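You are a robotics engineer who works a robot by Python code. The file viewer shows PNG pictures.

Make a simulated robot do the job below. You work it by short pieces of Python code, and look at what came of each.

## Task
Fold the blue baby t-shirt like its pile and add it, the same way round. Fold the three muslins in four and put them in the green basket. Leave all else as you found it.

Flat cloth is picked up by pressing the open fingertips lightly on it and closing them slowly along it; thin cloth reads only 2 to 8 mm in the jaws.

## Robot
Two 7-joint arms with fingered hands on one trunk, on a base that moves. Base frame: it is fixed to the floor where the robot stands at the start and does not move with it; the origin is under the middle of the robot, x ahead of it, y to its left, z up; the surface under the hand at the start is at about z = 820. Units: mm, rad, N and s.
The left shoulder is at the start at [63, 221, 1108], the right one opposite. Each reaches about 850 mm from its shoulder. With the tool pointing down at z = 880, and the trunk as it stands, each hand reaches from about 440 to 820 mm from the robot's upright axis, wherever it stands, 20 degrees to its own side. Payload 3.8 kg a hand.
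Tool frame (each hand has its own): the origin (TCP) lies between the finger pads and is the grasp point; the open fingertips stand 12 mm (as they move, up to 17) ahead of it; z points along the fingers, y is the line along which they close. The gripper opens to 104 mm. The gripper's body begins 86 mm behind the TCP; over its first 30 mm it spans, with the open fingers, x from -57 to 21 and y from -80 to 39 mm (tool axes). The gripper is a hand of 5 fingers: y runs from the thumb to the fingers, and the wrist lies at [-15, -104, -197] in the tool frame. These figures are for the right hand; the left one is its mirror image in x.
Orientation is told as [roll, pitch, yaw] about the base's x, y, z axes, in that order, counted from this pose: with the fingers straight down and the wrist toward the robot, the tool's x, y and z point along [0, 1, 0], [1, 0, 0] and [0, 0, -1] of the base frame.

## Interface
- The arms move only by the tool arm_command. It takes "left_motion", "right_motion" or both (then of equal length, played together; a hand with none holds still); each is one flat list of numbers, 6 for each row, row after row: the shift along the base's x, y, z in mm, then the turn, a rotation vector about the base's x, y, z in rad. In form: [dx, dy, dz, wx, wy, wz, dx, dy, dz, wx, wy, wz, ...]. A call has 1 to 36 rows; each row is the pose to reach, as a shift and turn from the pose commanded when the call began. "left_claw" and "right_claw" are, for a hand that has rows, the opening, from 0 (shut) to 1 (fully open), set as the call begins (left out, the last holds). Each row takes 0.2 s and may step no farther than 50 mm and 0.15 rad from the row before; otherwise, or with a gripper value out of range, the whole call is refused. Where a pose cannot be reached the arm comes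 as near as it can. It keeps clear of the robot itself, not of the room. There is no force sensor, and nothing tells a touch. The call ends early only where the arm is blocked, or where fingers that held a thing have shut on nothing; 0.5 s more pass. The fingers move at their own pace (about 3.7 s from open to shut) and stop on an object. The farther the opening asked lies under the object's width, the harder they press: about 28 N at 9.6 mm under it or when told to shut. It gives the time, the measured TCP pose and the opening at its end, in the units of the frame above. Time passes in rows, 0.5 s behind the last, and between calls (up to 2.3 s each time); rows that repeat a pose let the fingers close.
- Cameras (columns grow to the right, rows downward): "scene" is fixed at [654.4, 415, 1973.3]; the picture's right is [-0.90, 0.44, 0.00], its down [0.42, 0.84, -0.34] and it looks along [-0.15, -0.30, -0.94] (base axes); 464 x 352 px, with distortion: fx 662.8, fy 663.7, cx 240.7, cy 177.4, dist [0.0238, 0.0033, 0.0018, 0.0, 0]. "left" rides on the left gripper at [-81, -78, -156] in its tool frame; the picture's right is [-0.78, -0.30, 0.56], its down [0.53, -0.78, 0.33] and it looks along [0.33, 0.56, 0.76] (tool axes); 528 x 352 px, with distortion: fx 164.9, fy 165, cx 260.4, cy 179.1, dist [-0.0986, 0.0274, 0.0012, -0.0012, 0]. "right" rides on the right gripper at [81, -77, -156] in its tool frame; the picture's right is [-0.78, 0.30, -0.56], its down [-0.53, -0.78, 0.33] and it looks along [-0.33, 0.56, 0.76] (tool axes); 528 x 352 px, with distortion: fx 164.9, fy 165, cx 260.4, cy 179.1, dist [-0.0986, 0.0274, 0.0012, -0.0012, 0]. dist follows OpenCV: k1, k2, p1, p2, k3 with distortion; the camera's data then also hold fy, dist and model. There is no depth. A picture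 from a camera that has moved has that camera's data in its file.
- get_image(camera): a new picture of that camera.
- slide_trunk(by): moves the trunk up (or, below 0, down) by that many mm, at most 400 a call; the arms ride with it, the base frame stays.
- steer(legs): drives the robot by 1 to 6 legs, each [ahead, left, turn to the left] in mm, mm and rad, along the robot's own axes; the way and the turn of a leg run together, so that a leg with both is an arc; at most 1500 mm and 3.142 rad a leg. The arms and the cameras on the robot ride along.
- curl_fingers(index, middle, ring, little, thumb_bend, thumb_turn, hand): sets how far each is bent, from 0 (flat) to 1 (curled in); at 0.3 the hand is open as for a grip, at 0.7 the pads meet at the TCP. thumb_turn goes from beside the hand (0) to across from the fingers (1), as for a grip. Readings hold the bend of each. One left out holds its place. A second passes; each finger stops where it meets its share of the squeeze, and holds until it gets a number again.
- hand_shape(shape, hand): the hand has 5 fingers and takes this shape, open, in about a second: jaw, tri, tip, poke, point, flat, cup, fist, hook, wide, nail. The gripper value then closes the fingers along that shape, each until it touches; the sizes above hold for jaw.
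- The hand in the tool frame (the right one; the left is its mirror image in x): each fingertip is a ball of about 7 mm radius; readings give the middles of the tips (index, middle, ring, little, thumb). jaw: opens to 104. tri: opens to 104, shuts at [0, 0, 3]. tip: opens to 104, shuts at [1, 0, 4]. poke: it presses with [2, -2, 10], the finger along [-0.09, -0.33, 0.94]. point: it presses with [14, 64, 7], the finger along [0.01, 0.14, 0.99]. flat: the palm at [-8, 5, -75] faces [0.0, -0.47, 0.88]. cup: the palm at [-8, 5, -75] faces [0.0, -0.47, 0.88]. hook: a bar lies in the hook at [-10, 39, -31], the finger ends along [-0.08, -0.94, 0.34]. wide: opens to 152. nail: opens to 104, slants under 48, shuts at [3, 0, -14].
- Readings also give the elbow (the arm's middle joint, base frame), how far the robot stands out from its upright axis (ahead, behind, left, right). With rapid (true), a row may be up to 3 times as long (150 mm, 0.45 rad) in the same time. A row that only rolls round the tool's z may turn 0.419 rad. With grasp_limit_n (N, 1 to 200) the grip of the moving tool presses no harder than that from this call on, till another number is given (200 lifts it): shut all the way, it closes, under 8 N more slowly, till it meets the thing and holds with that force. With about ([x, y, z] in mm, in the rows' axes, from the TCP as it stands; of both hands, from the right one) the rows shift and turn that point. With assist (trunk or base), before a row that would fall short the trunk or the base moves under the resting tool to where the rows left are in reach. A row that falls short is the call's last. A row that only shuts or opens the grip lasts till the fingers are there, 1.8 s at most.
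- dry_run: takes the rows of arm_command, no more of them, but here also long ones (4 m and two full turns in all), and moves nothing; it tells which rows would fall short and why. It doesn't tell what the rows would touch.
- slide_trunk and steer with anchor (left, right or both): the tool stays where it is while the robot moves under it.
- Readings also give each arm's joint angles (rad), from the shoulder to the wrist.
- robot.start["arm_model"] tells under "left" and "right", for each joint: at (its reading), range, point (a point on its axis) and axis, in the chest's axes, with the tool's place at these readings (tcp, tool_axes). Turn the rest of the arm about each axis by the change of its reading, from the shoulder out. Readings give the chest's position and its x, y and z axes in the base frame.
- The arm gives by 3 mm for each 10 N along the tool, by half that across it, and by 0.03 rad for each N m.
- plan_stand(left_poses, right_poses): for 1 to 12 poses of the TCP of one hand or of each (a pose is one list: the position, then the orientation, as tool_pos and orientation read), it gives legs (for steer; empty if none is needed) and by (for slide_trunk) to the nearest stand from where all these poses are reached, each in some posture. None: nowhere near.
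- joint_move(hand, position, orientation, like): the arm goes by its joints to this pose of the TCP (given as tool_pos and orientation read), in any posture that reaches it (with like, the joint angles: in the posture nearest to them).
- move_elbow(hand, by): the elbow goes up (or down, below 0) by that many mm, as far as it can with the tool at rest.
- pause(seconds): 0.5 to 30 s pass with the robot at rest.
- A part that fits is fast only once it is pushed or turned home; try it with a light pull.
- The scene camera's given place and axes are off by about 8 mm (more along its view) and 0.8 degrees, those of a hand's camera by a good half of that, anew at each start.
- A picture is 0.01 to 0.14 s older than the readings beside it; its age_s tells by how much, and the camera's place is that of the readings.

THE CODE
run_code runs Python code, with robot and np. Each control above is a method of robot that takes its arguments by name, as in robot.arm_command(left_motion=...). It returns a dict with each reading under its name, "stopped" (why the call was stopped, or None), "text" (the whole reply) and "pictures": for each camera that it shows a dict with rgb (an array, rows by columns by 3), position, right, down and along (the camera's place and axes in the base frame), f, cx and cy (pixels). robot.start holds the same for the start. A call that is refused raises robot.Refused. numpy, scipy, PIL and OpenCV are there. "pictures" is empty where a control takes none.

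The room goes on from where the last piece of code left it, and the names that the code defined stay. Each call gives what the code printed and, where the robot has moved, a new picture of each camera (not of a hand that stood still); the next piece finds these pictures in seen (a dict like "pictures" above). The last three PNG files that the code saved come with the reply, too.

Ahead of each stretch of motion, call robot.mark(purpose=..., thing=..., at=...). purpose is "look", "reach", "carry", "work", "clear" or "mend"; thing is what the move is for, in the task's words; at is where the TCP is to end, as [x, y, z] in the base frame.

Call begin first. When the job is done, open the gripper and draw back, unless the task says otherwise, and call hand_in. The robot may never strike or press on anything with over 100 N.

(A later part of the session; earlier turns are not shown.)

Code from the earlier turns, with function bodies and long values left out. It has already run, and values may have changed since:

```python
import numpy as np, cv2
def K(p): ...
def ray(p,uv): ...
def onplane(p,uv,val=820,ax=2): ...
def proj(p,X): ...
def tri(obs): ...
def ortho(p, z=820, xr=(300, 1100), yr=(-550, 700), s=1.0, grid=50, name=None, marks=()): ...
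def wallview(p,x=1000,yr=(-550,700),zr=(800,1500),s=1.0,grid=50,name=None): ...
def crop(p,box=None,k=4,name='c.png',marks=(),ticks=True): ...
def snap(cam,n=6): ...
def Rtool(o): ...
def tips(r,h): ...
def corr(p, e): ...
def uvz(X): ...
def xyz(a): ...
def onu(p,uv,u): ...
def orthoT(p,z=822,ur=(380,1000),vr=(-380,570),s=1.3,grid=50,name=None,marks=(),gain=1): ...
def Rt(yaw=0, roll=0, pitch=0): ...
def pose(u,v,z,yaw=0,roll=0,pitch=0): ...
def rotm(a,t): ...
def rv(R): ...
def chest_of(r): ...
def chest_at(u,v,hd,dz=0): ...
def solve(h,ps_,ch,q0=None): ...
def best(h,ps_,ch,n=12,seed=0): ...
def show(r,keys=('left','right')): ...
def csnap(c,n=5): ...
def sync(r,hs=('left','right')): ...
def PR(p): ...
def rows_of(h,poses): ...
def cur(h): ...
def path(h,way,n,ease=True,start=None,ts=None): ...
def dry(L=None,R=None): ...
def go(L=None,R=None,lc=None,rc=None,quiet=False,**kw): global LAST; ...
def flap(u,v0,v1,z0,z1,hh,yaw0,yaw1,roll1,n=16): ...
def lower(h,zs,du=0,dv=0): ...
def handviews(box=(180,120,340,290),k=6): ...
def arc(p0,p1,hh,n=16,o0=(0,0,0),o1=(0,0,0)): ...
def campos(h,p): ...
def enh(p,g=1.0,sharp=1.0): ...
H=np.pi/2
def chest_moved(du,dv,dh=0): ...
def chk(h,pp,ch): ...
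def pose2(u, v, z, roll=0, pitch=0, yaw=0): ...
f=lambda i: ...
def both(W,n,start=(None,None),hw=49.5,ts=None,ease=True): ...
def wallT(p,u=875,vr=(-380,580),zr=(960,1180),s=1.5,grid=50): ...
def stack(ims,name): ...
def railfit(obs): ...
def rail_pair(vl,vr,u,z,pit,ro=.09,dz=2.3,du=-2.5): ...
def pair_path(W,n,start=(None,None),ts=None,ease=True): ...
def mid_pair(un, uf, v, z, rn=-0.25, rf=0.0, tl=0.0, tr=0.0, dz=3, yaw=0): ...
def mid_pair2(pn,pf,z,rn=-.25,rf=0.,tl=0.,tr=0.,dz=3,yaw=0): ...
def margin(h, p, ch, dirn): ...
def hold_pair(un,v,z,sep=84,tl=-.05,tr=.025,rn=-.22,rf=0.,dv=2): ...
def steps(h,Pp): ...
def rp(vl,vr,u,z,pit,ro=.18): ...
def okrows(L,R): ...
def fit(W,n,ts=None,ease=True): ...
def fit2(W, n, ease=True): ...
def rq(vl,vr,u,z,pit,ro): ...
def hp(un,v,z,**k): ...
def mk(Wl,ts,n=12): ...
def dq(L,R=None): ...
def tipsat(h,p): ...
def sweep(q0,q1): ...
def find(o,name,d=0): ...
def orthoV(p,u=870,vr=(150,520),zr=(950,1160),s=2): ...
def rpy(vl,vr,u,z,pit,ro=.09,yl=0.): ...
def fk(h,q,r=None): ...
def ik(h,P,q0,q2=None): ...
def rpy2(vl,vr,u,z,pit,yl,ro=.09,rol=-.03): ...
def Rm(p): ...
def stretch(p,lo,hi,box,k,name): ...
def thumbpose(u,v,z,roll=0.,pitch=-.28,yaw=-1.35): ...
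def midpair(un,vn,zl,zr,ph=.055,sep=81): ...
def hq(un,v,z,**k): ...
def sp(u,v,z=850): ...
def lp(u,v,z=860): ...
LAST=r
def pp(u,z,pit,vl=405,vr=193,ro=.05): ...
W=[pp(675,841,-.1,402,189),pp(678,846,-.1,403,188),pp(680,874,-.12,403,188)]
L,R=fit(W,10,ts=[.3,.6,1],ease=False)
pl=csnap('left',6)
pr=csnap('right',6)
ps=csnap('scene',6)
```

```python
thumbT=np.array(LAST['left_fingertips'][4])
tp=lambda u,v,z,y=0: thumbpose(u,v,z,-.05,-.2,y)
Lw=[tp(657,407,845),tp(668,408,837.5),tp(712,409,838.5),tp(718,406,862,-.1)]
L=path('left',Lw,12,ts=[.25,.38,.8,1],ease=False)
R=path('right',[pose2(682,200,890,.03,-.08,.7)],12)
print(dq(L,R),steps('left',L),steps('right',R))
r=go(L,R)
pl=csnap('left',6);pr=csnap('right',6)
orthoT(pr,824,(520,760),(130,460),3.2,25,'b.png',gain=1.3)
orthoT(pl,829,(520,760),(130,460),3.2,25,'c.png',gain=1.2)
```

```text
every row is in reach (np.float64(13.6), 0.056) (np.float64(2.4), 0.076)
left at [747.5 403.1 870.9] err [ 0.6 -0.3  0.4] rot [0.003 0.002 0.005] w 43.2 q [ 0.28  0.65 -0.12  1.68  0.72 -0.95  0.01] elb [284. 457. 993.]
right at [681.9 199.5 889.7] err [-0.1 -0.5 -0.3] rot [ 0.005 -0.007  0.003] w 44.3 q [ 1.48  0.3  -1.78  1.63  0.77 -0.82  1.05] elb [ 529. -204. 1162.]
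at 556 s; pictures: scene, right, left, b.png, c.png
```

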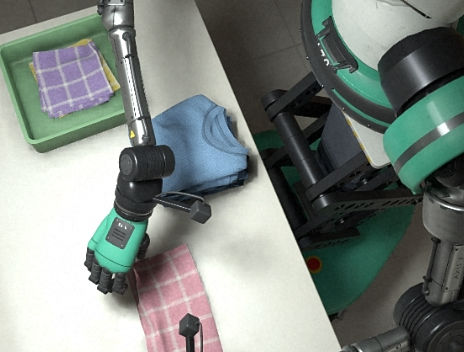

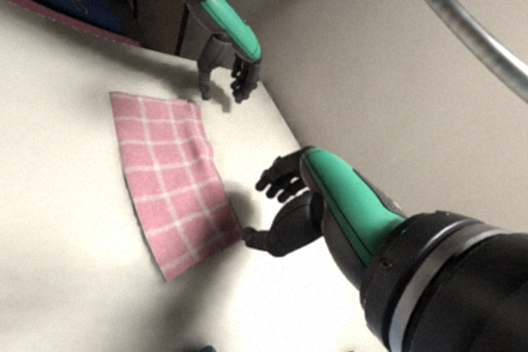

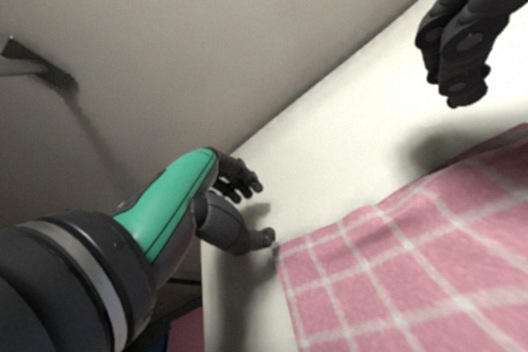

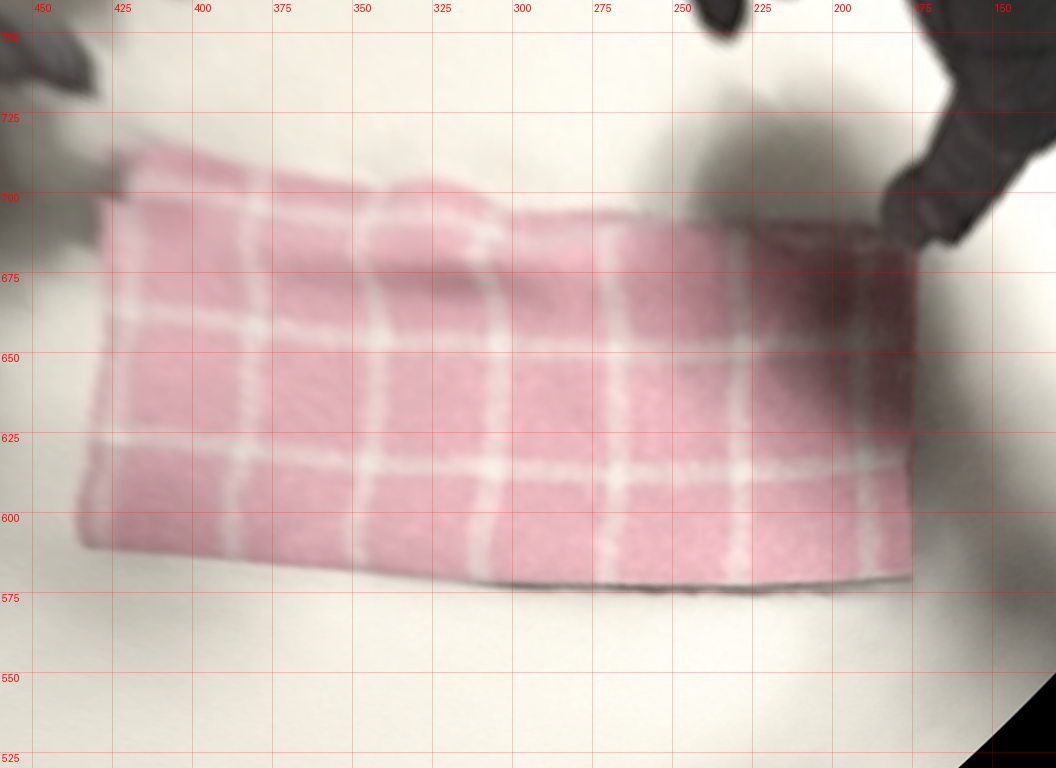

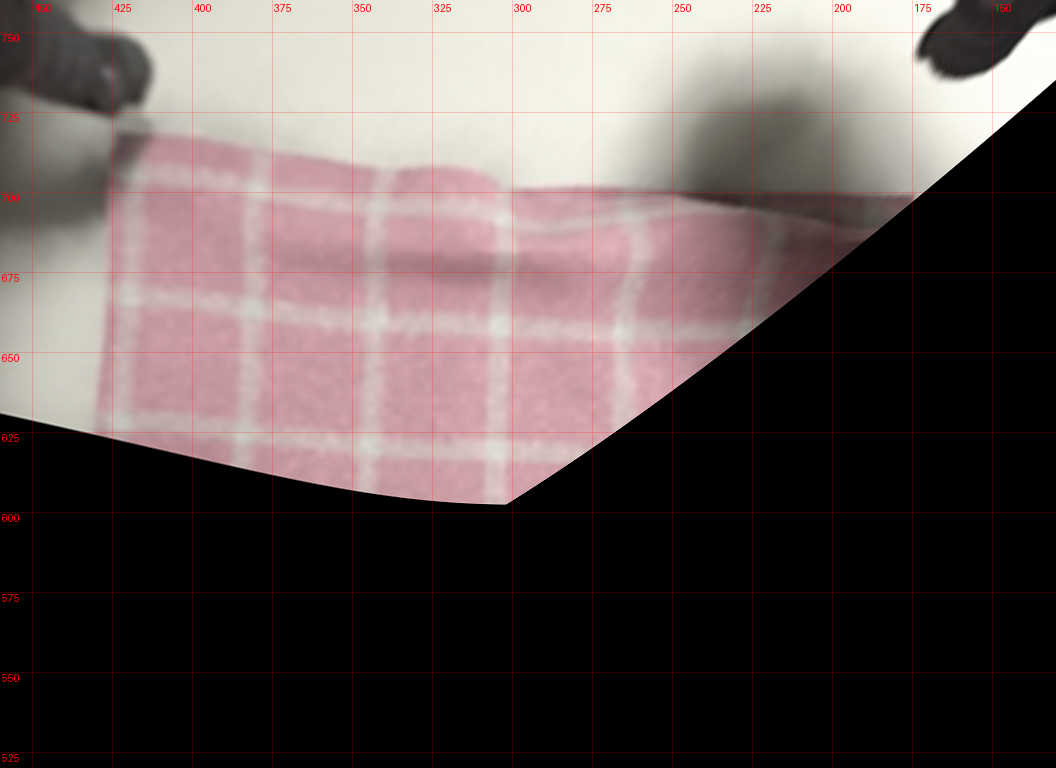

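```python
hv_=midpair(596,307,862,856,ph=-.03,sep=76)
W=[(pose2(680,402,892,0,-.16,-.7),pose2(682,212,890,.02,-.04,1.0)),(pose(612,385,888,-1.4,-.08,-.2),pose(680,236,886,1.35,.02,0)),(pose(595,350,876,-H-.03,-.05,-.22),pose(677,268,873,H-.03,.02,0)),hv_]
L,R=fit(W,18,ts=[.3,.58,.79,1])
print(len(L),dq(L,R),steps('left',L),steps('right',R))
robot.mark(purpose='reach',thing='pink muslin',at=list(map(float,L[-1][:3])))
r=go(L,R)
pl=csnap('left',6);pr=csnap('right',6)
tl_=uvz(tips(r,'left'));tr_=uvz(tips(r,'right'));print(tl_.round(0));print(tr_.round(0))
orthoT(pl,830,(530,770),(150,460),3.4,25,'a.png',gain=1.2,marks=list(tl_)+list(tr_))
orthoT(pr,825,(530,770),(150,460),3.4,25,'b.png',gain=1.4,marks=list(tl_)+list(tr_))
```

```text
26 every row is in reach (np.float64(14.2), 0.145) (np.float64(8.3), 0.067)
left at [595.8 306.8 862.4] err [-0.2 -0.2  0.4] rot [ 0.001  0.    -0.003] w 43.2 q [ 0.17  0.86 -0.2   1.88  1.49 -1.34 -1.39] elb [ 251.  498. 1025.]
right at [672.  304.8 855. ] err [ 0.   0.1 -1. ] rot [ 0.003 -0.003  0.003] w 44.3 q [ 1.31 -0.16 -1.59  0.83  1.71 -0.8  -0.67] elb [ 506.  -73. 1122.]
[[589. 278. 859.]
 [606. 278. 861.]
 [622. 278. 870.]
 [634. 274. 885.]
 [597. 337. 859.]]
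[[666. 334. 851.]
 [683. 334. 852.]
 [701. 334. 856.]
 [715. 334. 868.]
 [671. 274. 851.]]
at 561 s; pictures: scene, right, left, a.png, b.png
```

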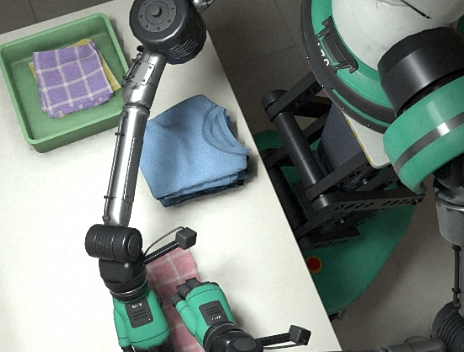

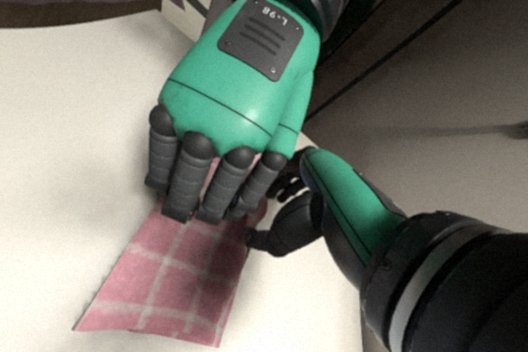

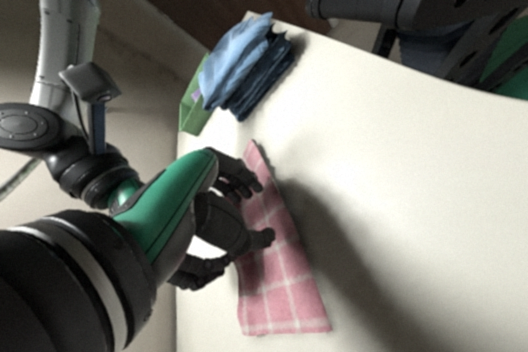

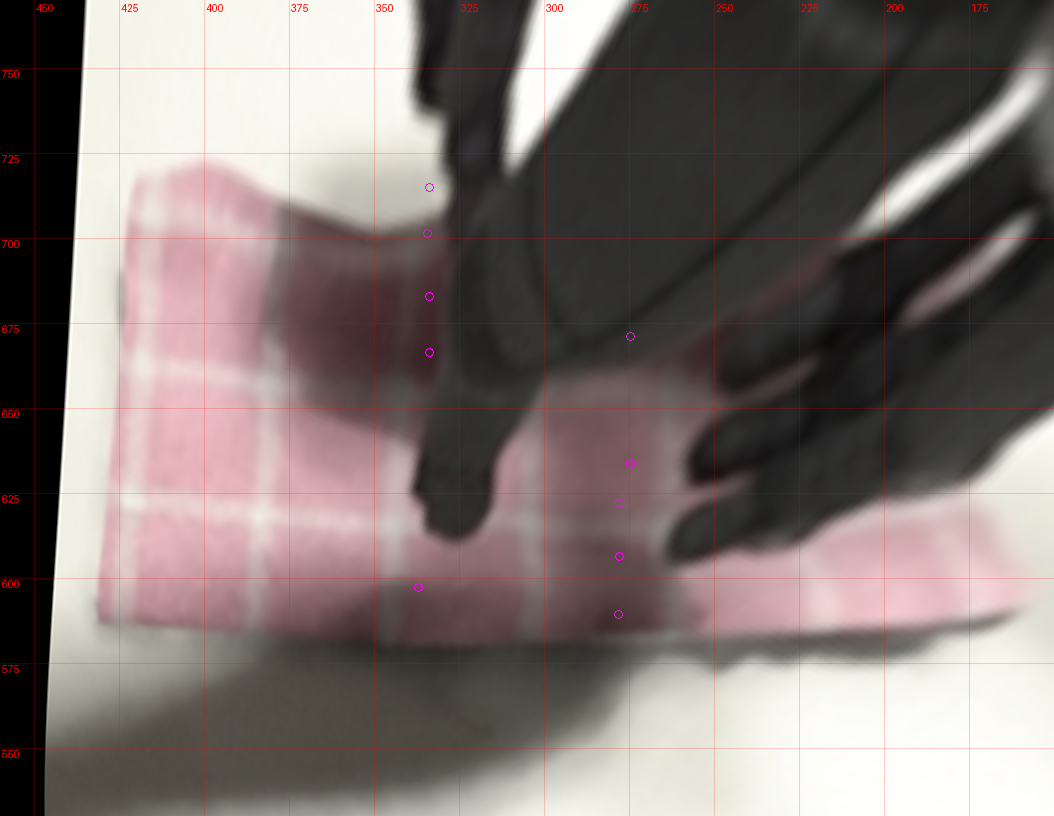

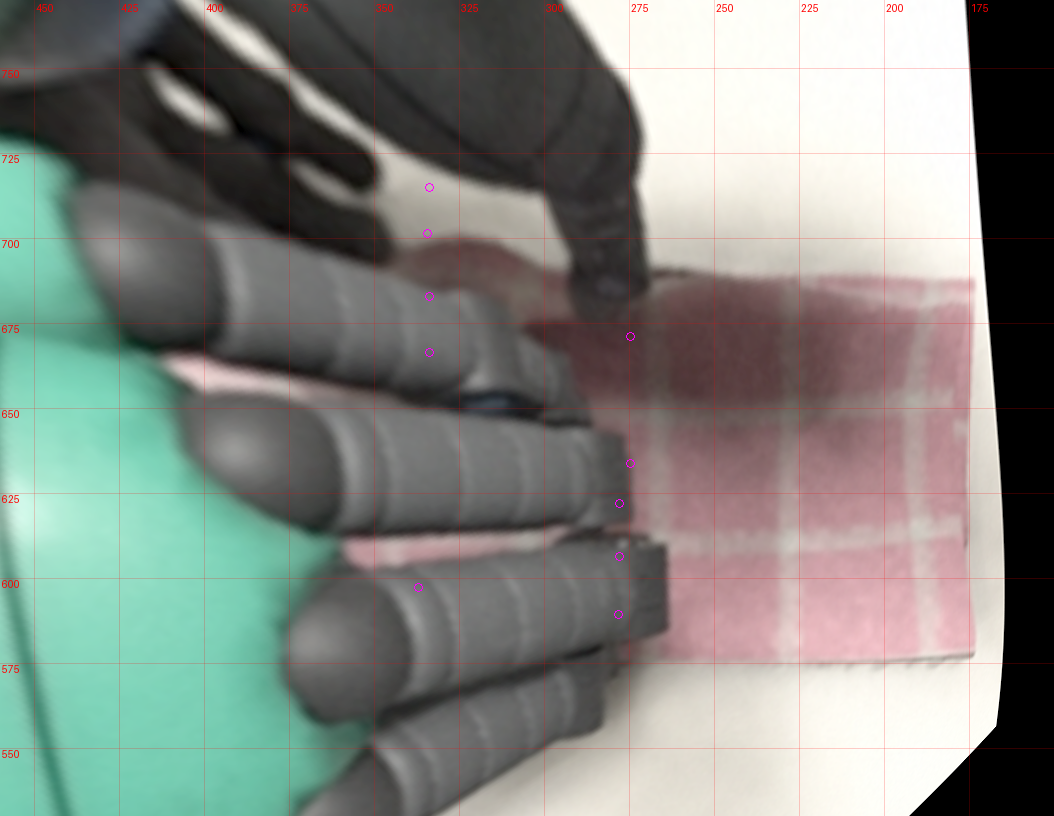

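```python
a=pose(595,307,833.5,-H-.03,-.04,-.22);b=pose(668,305,826.5,H-.03,.022,0)
L,R=fit([(a,b)],6)
print(dq(L,R))
r=go(L,R,lc=.46,rc=.46)
tl_=uvz(tips(r,'left'));tr_=uvz(tips(r,'right'));print(tl_.round(1));print(tr_.round(1))
pl=csnap('left',4);pr=csnap('right',4)
orthoT(pl,830,(530,770),(150,460),3.4,25,'a.png',gain=1.2,marks=list(tl_)+list(tr_))
orthoT(pr,825,(530,770),(150,460),3.4,25,'b.png',gain=1.4,marks=list(tl_)+list(tr_))
```

```text
every row is in reach
left at [595.  306.2 837.5] err [-0.  -0.8  4. ] rot [-0.004 -0.008 -0.001] w 47.3 q [ 0.15  0.84 -0.22  1.84  1.46 -1.3  -1.44] elb [ 248.  493. 1019.]
right at [667.5 305.  829.6] err [-0.5  0.   3.1] rot [ 0.002 -0.005  0.003] w 48.2 q [ 1.26 -0.19 -1.59  0.76  1.69 -0.77 -0.72] elb [ 498.  -66. 1109.]
[[590.2 275.7 833.4]
 [605.2 274.6 836.4]
 [620.5 274.8 844.8]
 [631.9 272.8 860.2]
 [598.1 337.5 833.6]]
[[661.6 335.9 826.3]
 [678.7 335.9 826.4]
 [696.3 335.4 829.9]
 [710.2 336.9 843. ]
 [667.9 273.4 826.7]]
at 563 s; pictures: scene, right, left, a.png, b.png
```

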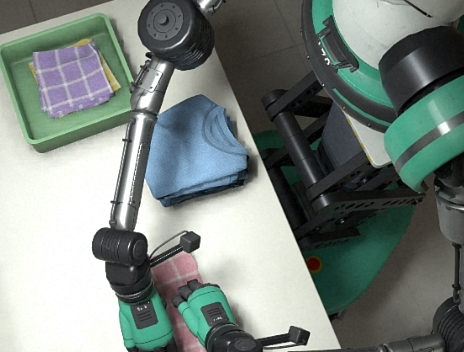

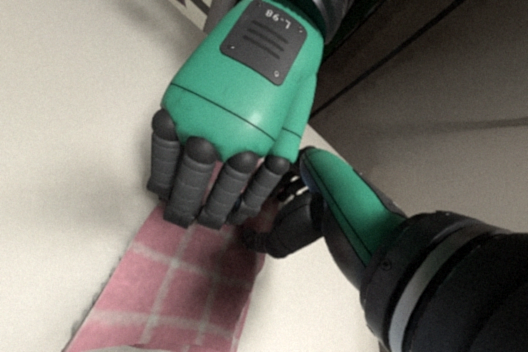

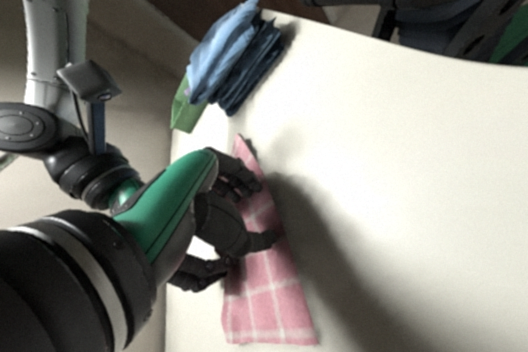

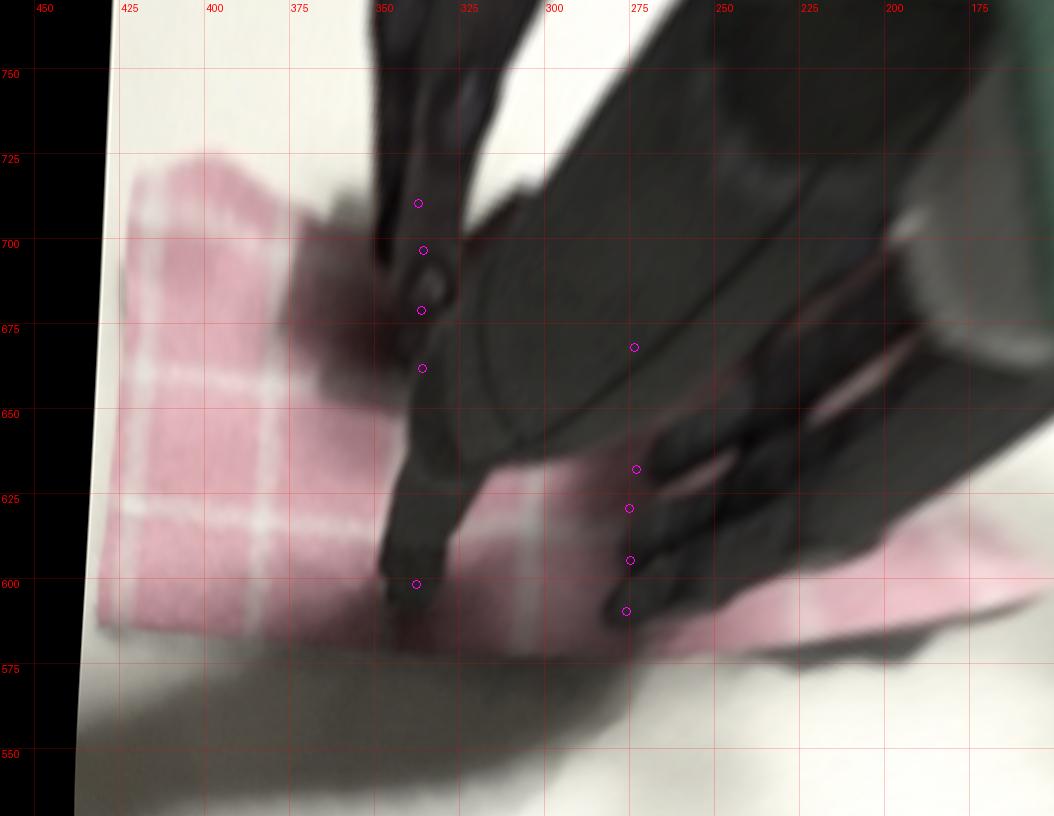

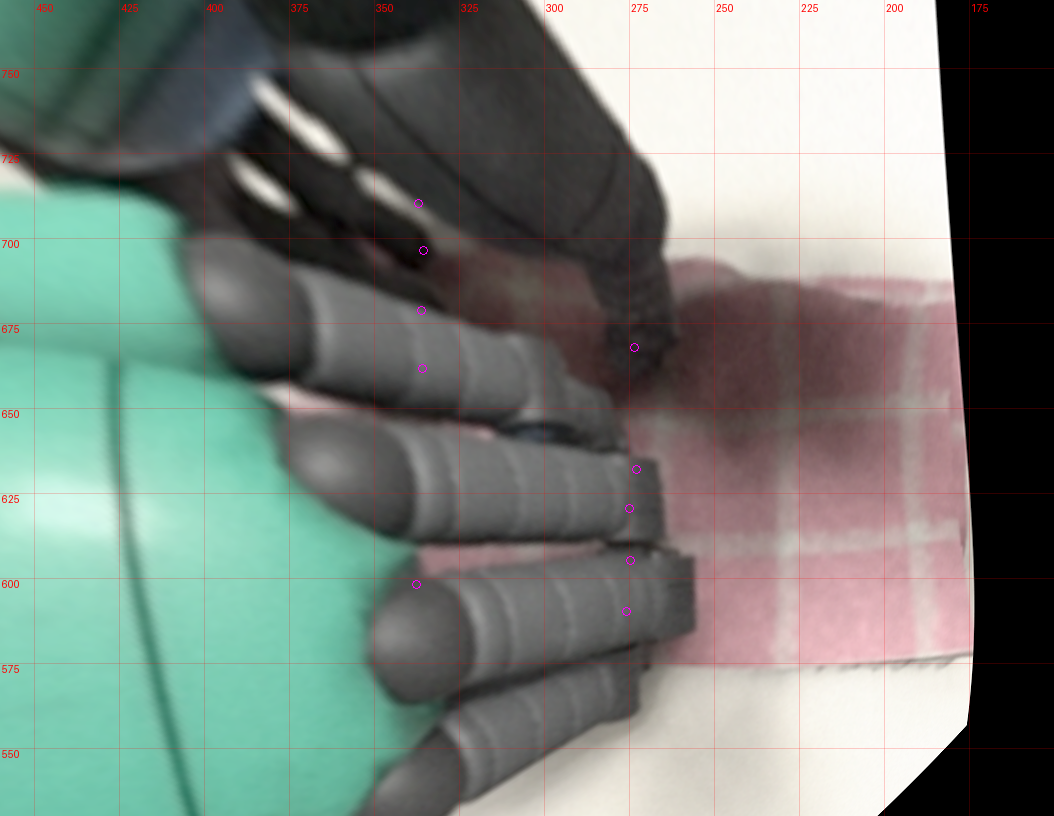

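```python
a=pose(595,307,833.3,-H-.03,-.04,-.22);b=pose(668,305,826,H-.03,.022,0)
robot.mark(purpose='work',thing='pink muslin',at=list(map(float,a[:3])))
r=go([a]*10,[b]*10,lc=0,rc=0,grasp_limit_n=12)
tl_=uvz(tips(r,'left'));tr_=uvz(tips(r,'right'));print(tl_.round(1));print(tr_.round(1))
pl=csnap('left',4);pr=csnap('right',4)
orthoT(pl,830,(530,770),(150,460),3.4,25,'a.png',gain=1.2)
orthoT(pr,825,(530,770),(150,460),3.4,25,'b.png',gain=1.4)
```

```text
left at [594.8 305.7 837.3] err [-0.2 -1.3  4. ] rot [-0.007 -0.003 -0.001] w 3.2 q [ 0.15  0.84 -0.22  1.84  1.46 -1.3  -1.44] elb [ 248.  493. 1018.]
right at [666.9 305.6 830.5] err [-1.1  0.6  4.5] rot [0.009 0.    0.001] w 0.0 q [ 1.25 -0.18 -1.58  0.77  1.7  -0.78 -0.72] elb [ 498.  -66. 1108.]
[[589.7 291.5 833.2]
 [606.9 299.4 834.4]
 [621.5 299.  844. ]
 [632.4 298.4 859.4]
 [594.4 310.  835.1]]
[[660.7 308.1 826.3]
 [676.4 308.1 826.3]
 [695.8 304.9 829.5]
 [709.1 306.6 842.4]
 [667.1 293.5 827.8]]
at 567 s; pictures: scene, right, left, a.png, b.png
```

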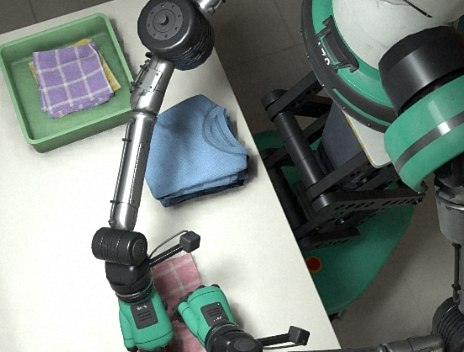

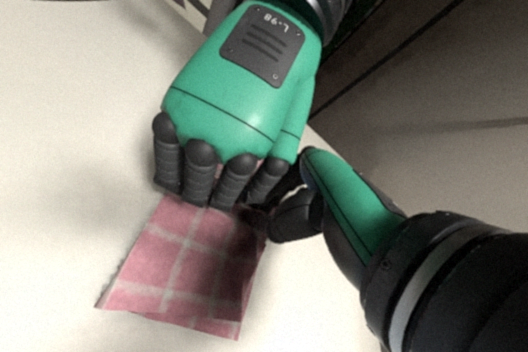

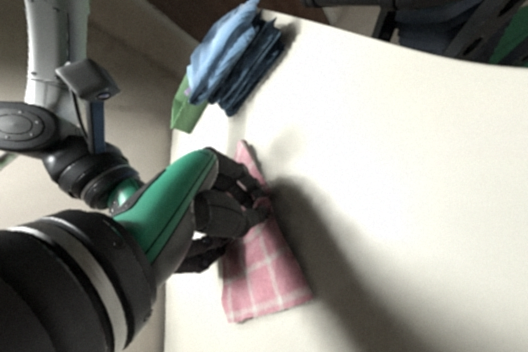

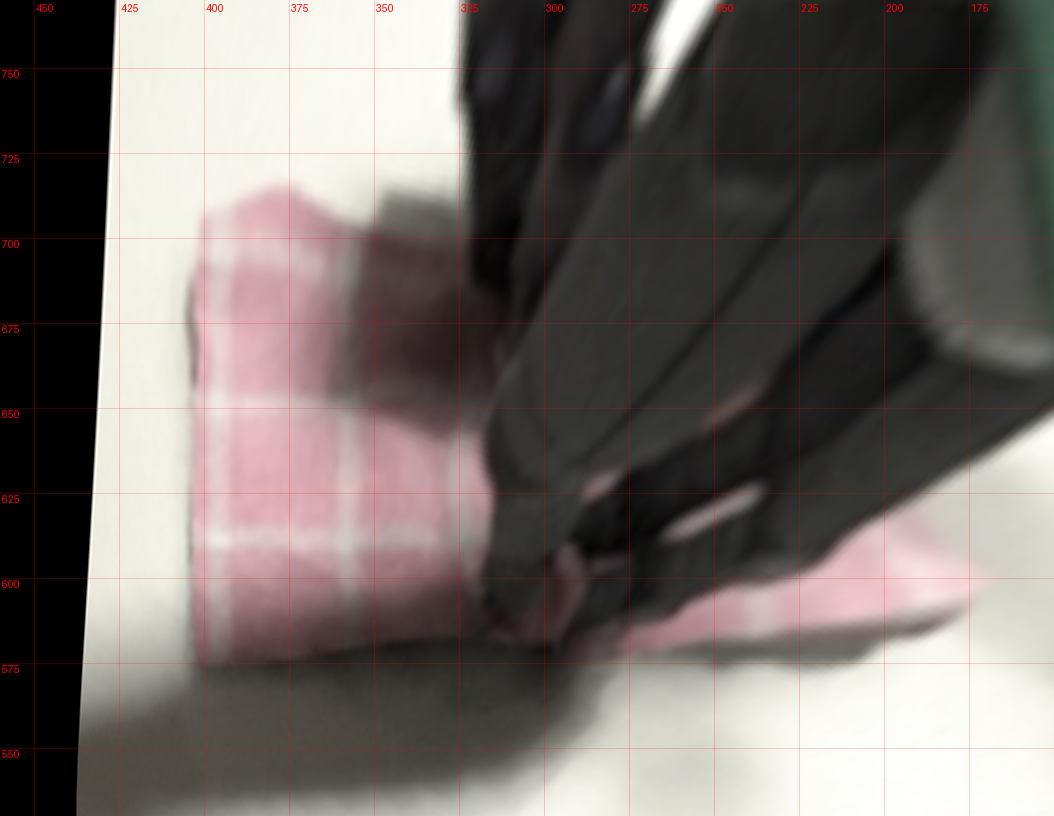

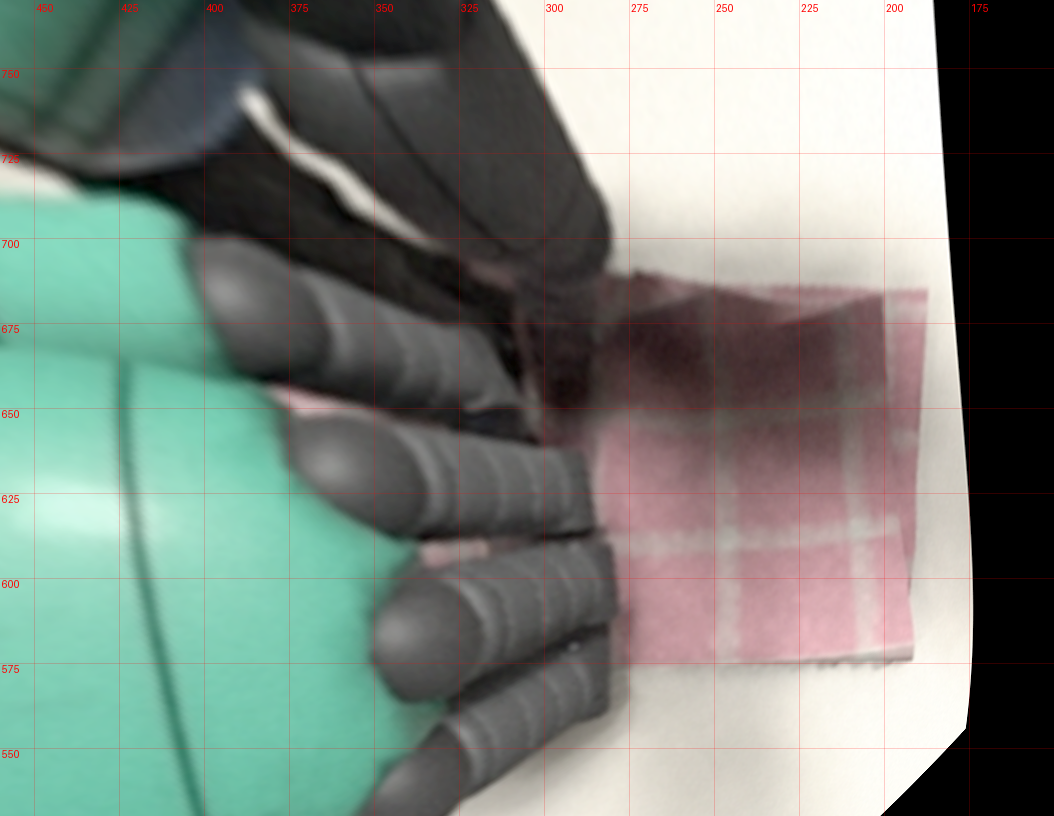

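```python
W=[(pose(595,306,853,-H-.03,-.04,-.22),pose(668,305,846.5,H-.03,.022,0)),(pose(595,305,892,-H-.02,-.045,-.22),pose(669,305,885,H-.02,.024,0))]
L,R=fit(W,8,ts=[.5,1])
r=go(L,R)
tl_=uvz(tips(r,'left'));tr_=uvz(tips(r,'right'));print(tl_.round(1));print(tr_.round(1))
pl=csnap('left',4);pr=csnap('right',4)
stretch(pl,10,230,(190,130,350,330),5,'a.png');stretch(pr,10,220,(100,130,320,330),5,'b.png')
```

```text
left at [594.7 304.7 892.8] err [-0.3 -0.3  0.8] rot [-0.     0.001 -0.004] w 3.2 q [ 0.2   0.89 -0.17  1.94  1.52 -1.38 -1.32] elb [ 255.  504. 1032.]
right at [668.5 304.1 884.5] err [-0.5 -0.9 -0.5] rot [0.002 0.001 0.   ] w 0.0 q [ 1.37 -0.12 -1.6   0.92  1.71 -0.82 -0.6 ] elb [ 515.  -83. 1137.]
[[588.7 288.5 888.7]
 [606.7 298.4 890.6]
 [621.4 298.2 899.4]
 [633.8 296.3 913.7]
 [594.5 309.8 890.4]]
[[662.2 306.5 880.3]
 [677.9 306.7 880.3]
 [697.4 303.7 883.5]
 [710.7 305.6 896.4]
 [668.7 292.1 881.9]]
at 570 s; pictures: scene, right, left, a.png, b.png
```

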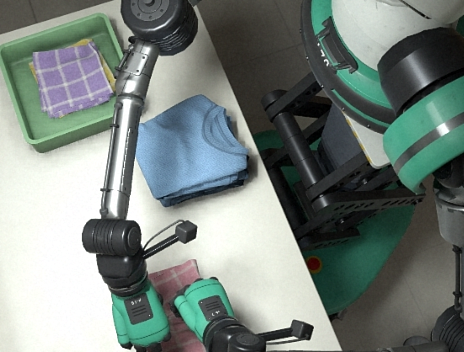

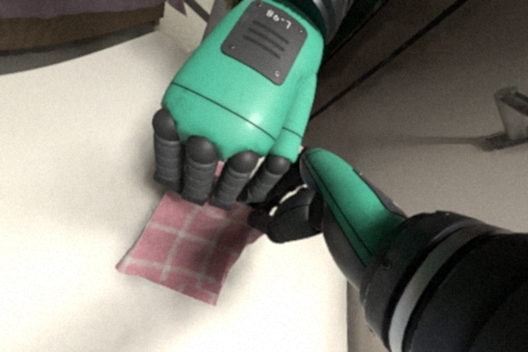

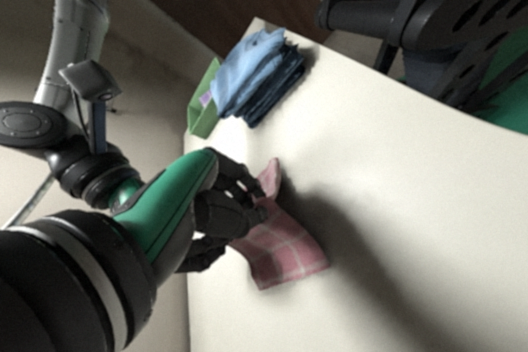

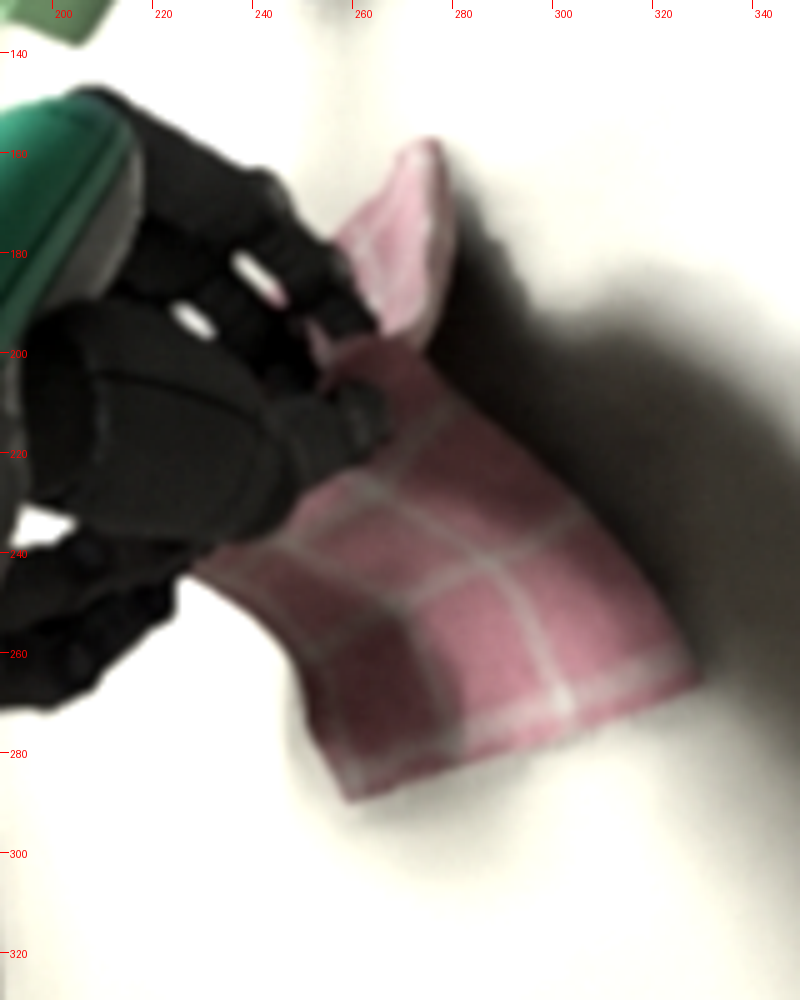

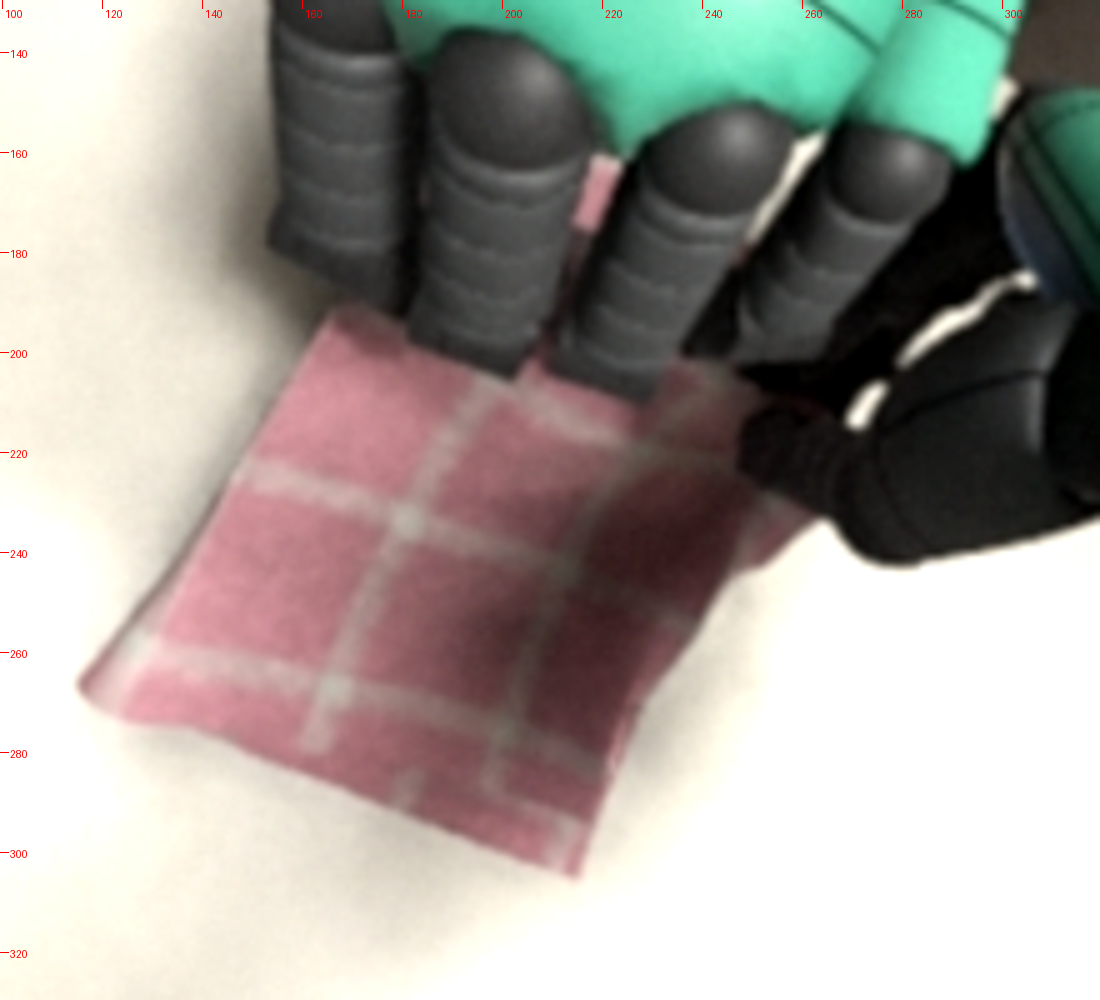

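```python
def hq(un,v,z,**k): return hold_pair(un,v,z,sep=75,dv=0,**k)
W=[hq(598,303,950),hq(622,270,1003),hq(660,160,1010),hq(664,30,990)]
L,R=fit2(W,20)
print(dq(L,R),steps('left',L),steps('right',R))
robot.mark(purpose='carry',thing='pink muslin',at=list(map(float,hq(636,-234,882)[0][:3])))
r=go(L,R)
pl=csnap('left',6);pr=csnap('right',6);ps=csnap('scene',6)
stretch(pl,10,200,(190,150,350,310),6,'a.png');stretch(pr,10,170,(130,150,310,310),6,'b.png');crop(ps,(25,150,145,220),8,'c.png')
```

```text
every row is in reach (np.float64(27.0), 0.006) (np.float64(27.0), 0.006)
left at [664.3  30.  993.2] err [ 0.3 -0.   0.2] rot [-0.001  0.     0.002] w 3.2 q [ 0.89  0.3  -0.76  1.77  1.12 -1.42 -0.69] elb [ 434.  358. 1035.]
right at [738.8  29.7 986.6] err [-0.2 -0.3 -0.4] rot [0.003 0.002 0.001] w 0.0 q [ 1.45  0.61 -1.38  1.36  1.91 -1.15 -0.88] elb [ 503. -293. 1173.]
at 575 s; pictures: scene, right, left, a.png, b.png, c.png
```

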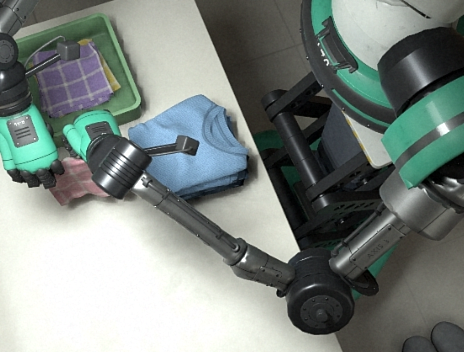

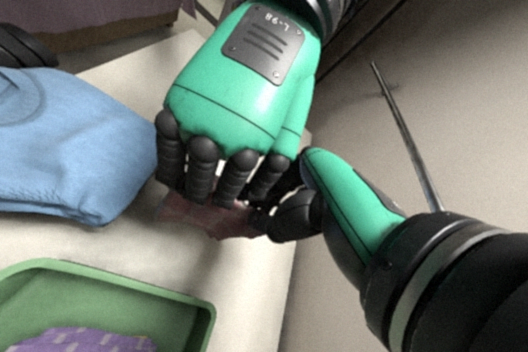

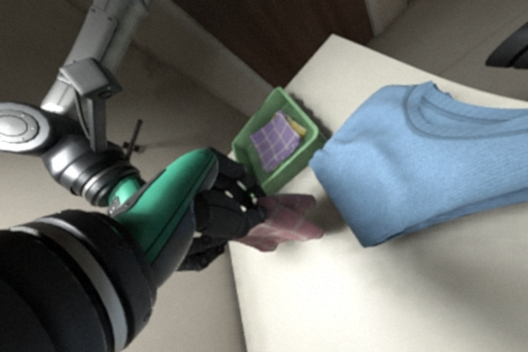

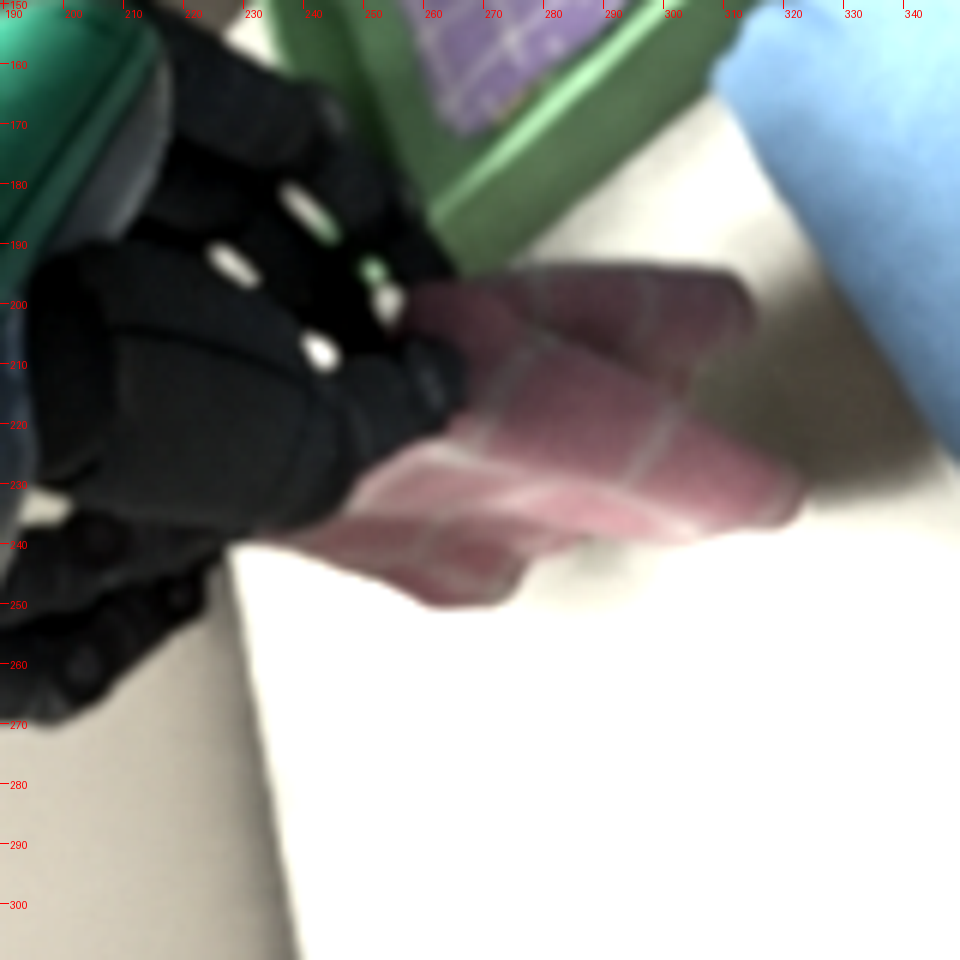

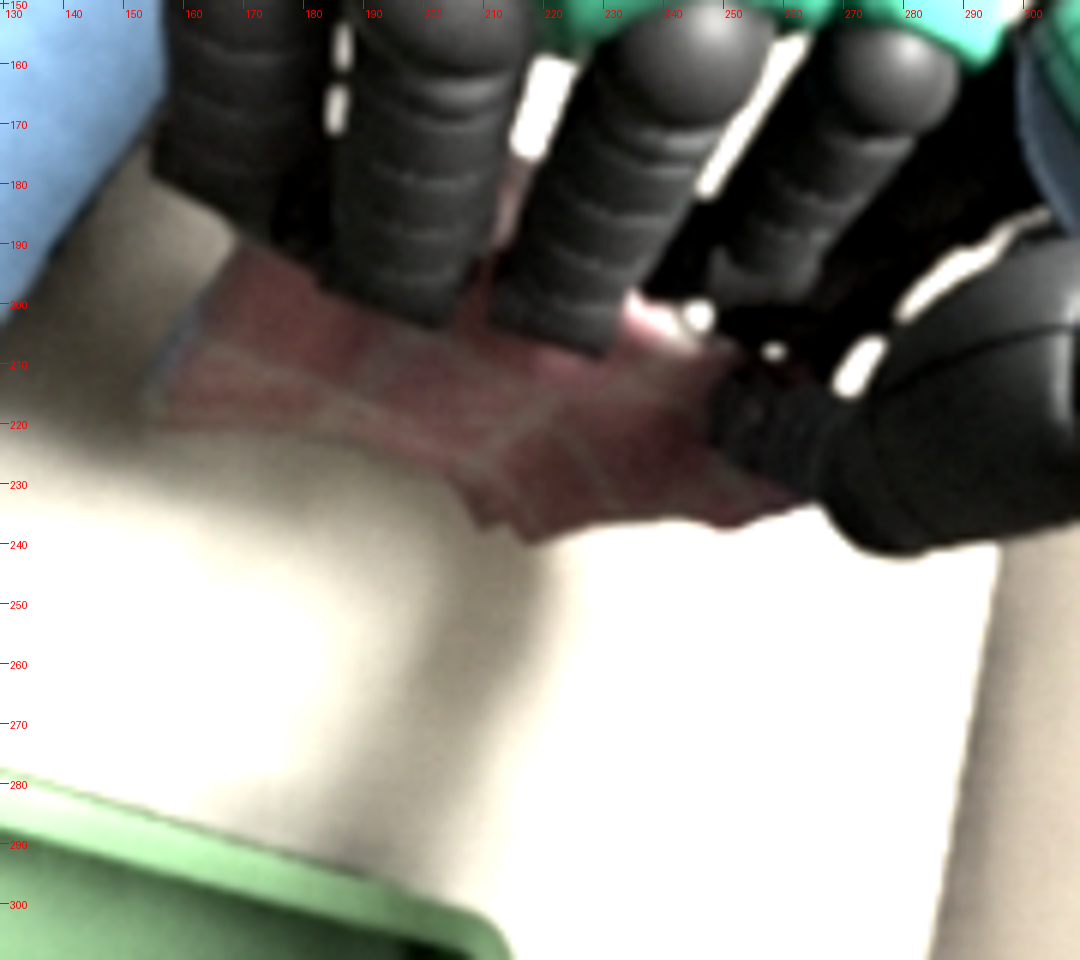

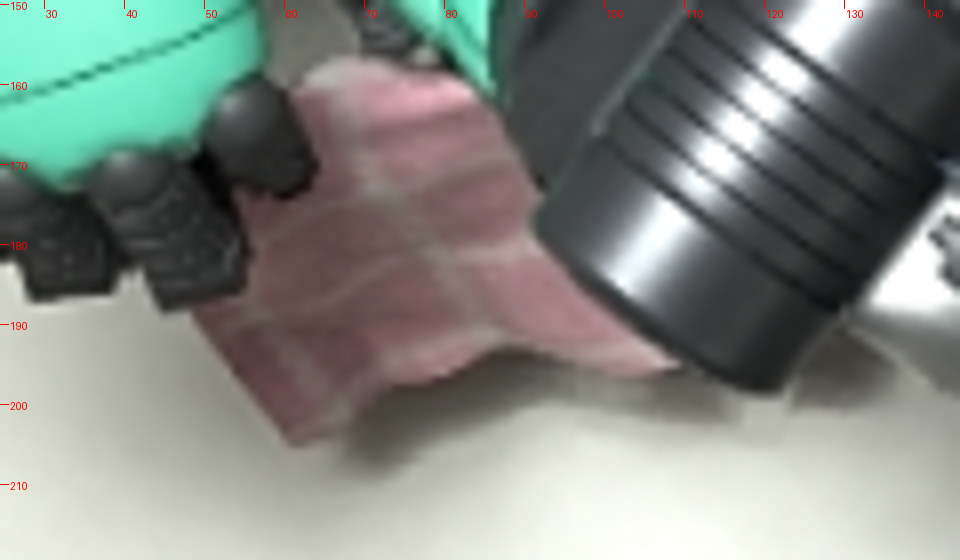

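```python
W=[hq(666,8,963),hq(662,-45,948),hq(651,-110,941),hq(645,-170,924,tl=-.07),hq(642,-213,902,tl=-.1),hq(641,-237,883,tl=-.13)]
L,R=fit2(W,18)
print(dq(L,R),steps('left',L),steps('right',R))
r=go(L,R)
pl=csnap('left',6);pr=csnap('right',6);ps=csnap('scene',8)
orthoT(ps,850,(540,840),(-340,-40),3.2,50,'a.png',gain=1.2)
stretch(pl,0,230,(215,195,345,340),7,'b.png');crop(ps,(20,40,125,135),9,'c.png')
```

```text
every row is in reach (np.float64(21.7), 0.011) (np.float64(21.7), 0.0)
left at [ 641.3 -237.1  886.8] err [ 0.3 -0.1  0.8] rot [ 0.004 -0.002  0.003] w 0.4 q [ 1.2  -0.26 -1.48  1.01  1.22 -0.72 -0.48] elb [ 471.  187. 1100.]
right at [ 715.1 -238.2  879. ] err [-0.9 -1.2 -1. ] rot [0.005 0.003 0.001] w 0.0 q [ 1.21  1.05 -1.35  1.23  2.12 -1.26 -1.53] elb [ 414. -394. 1150.]
at 579 s; pictures: scene, right, left, a.png, b.png, c.png
```

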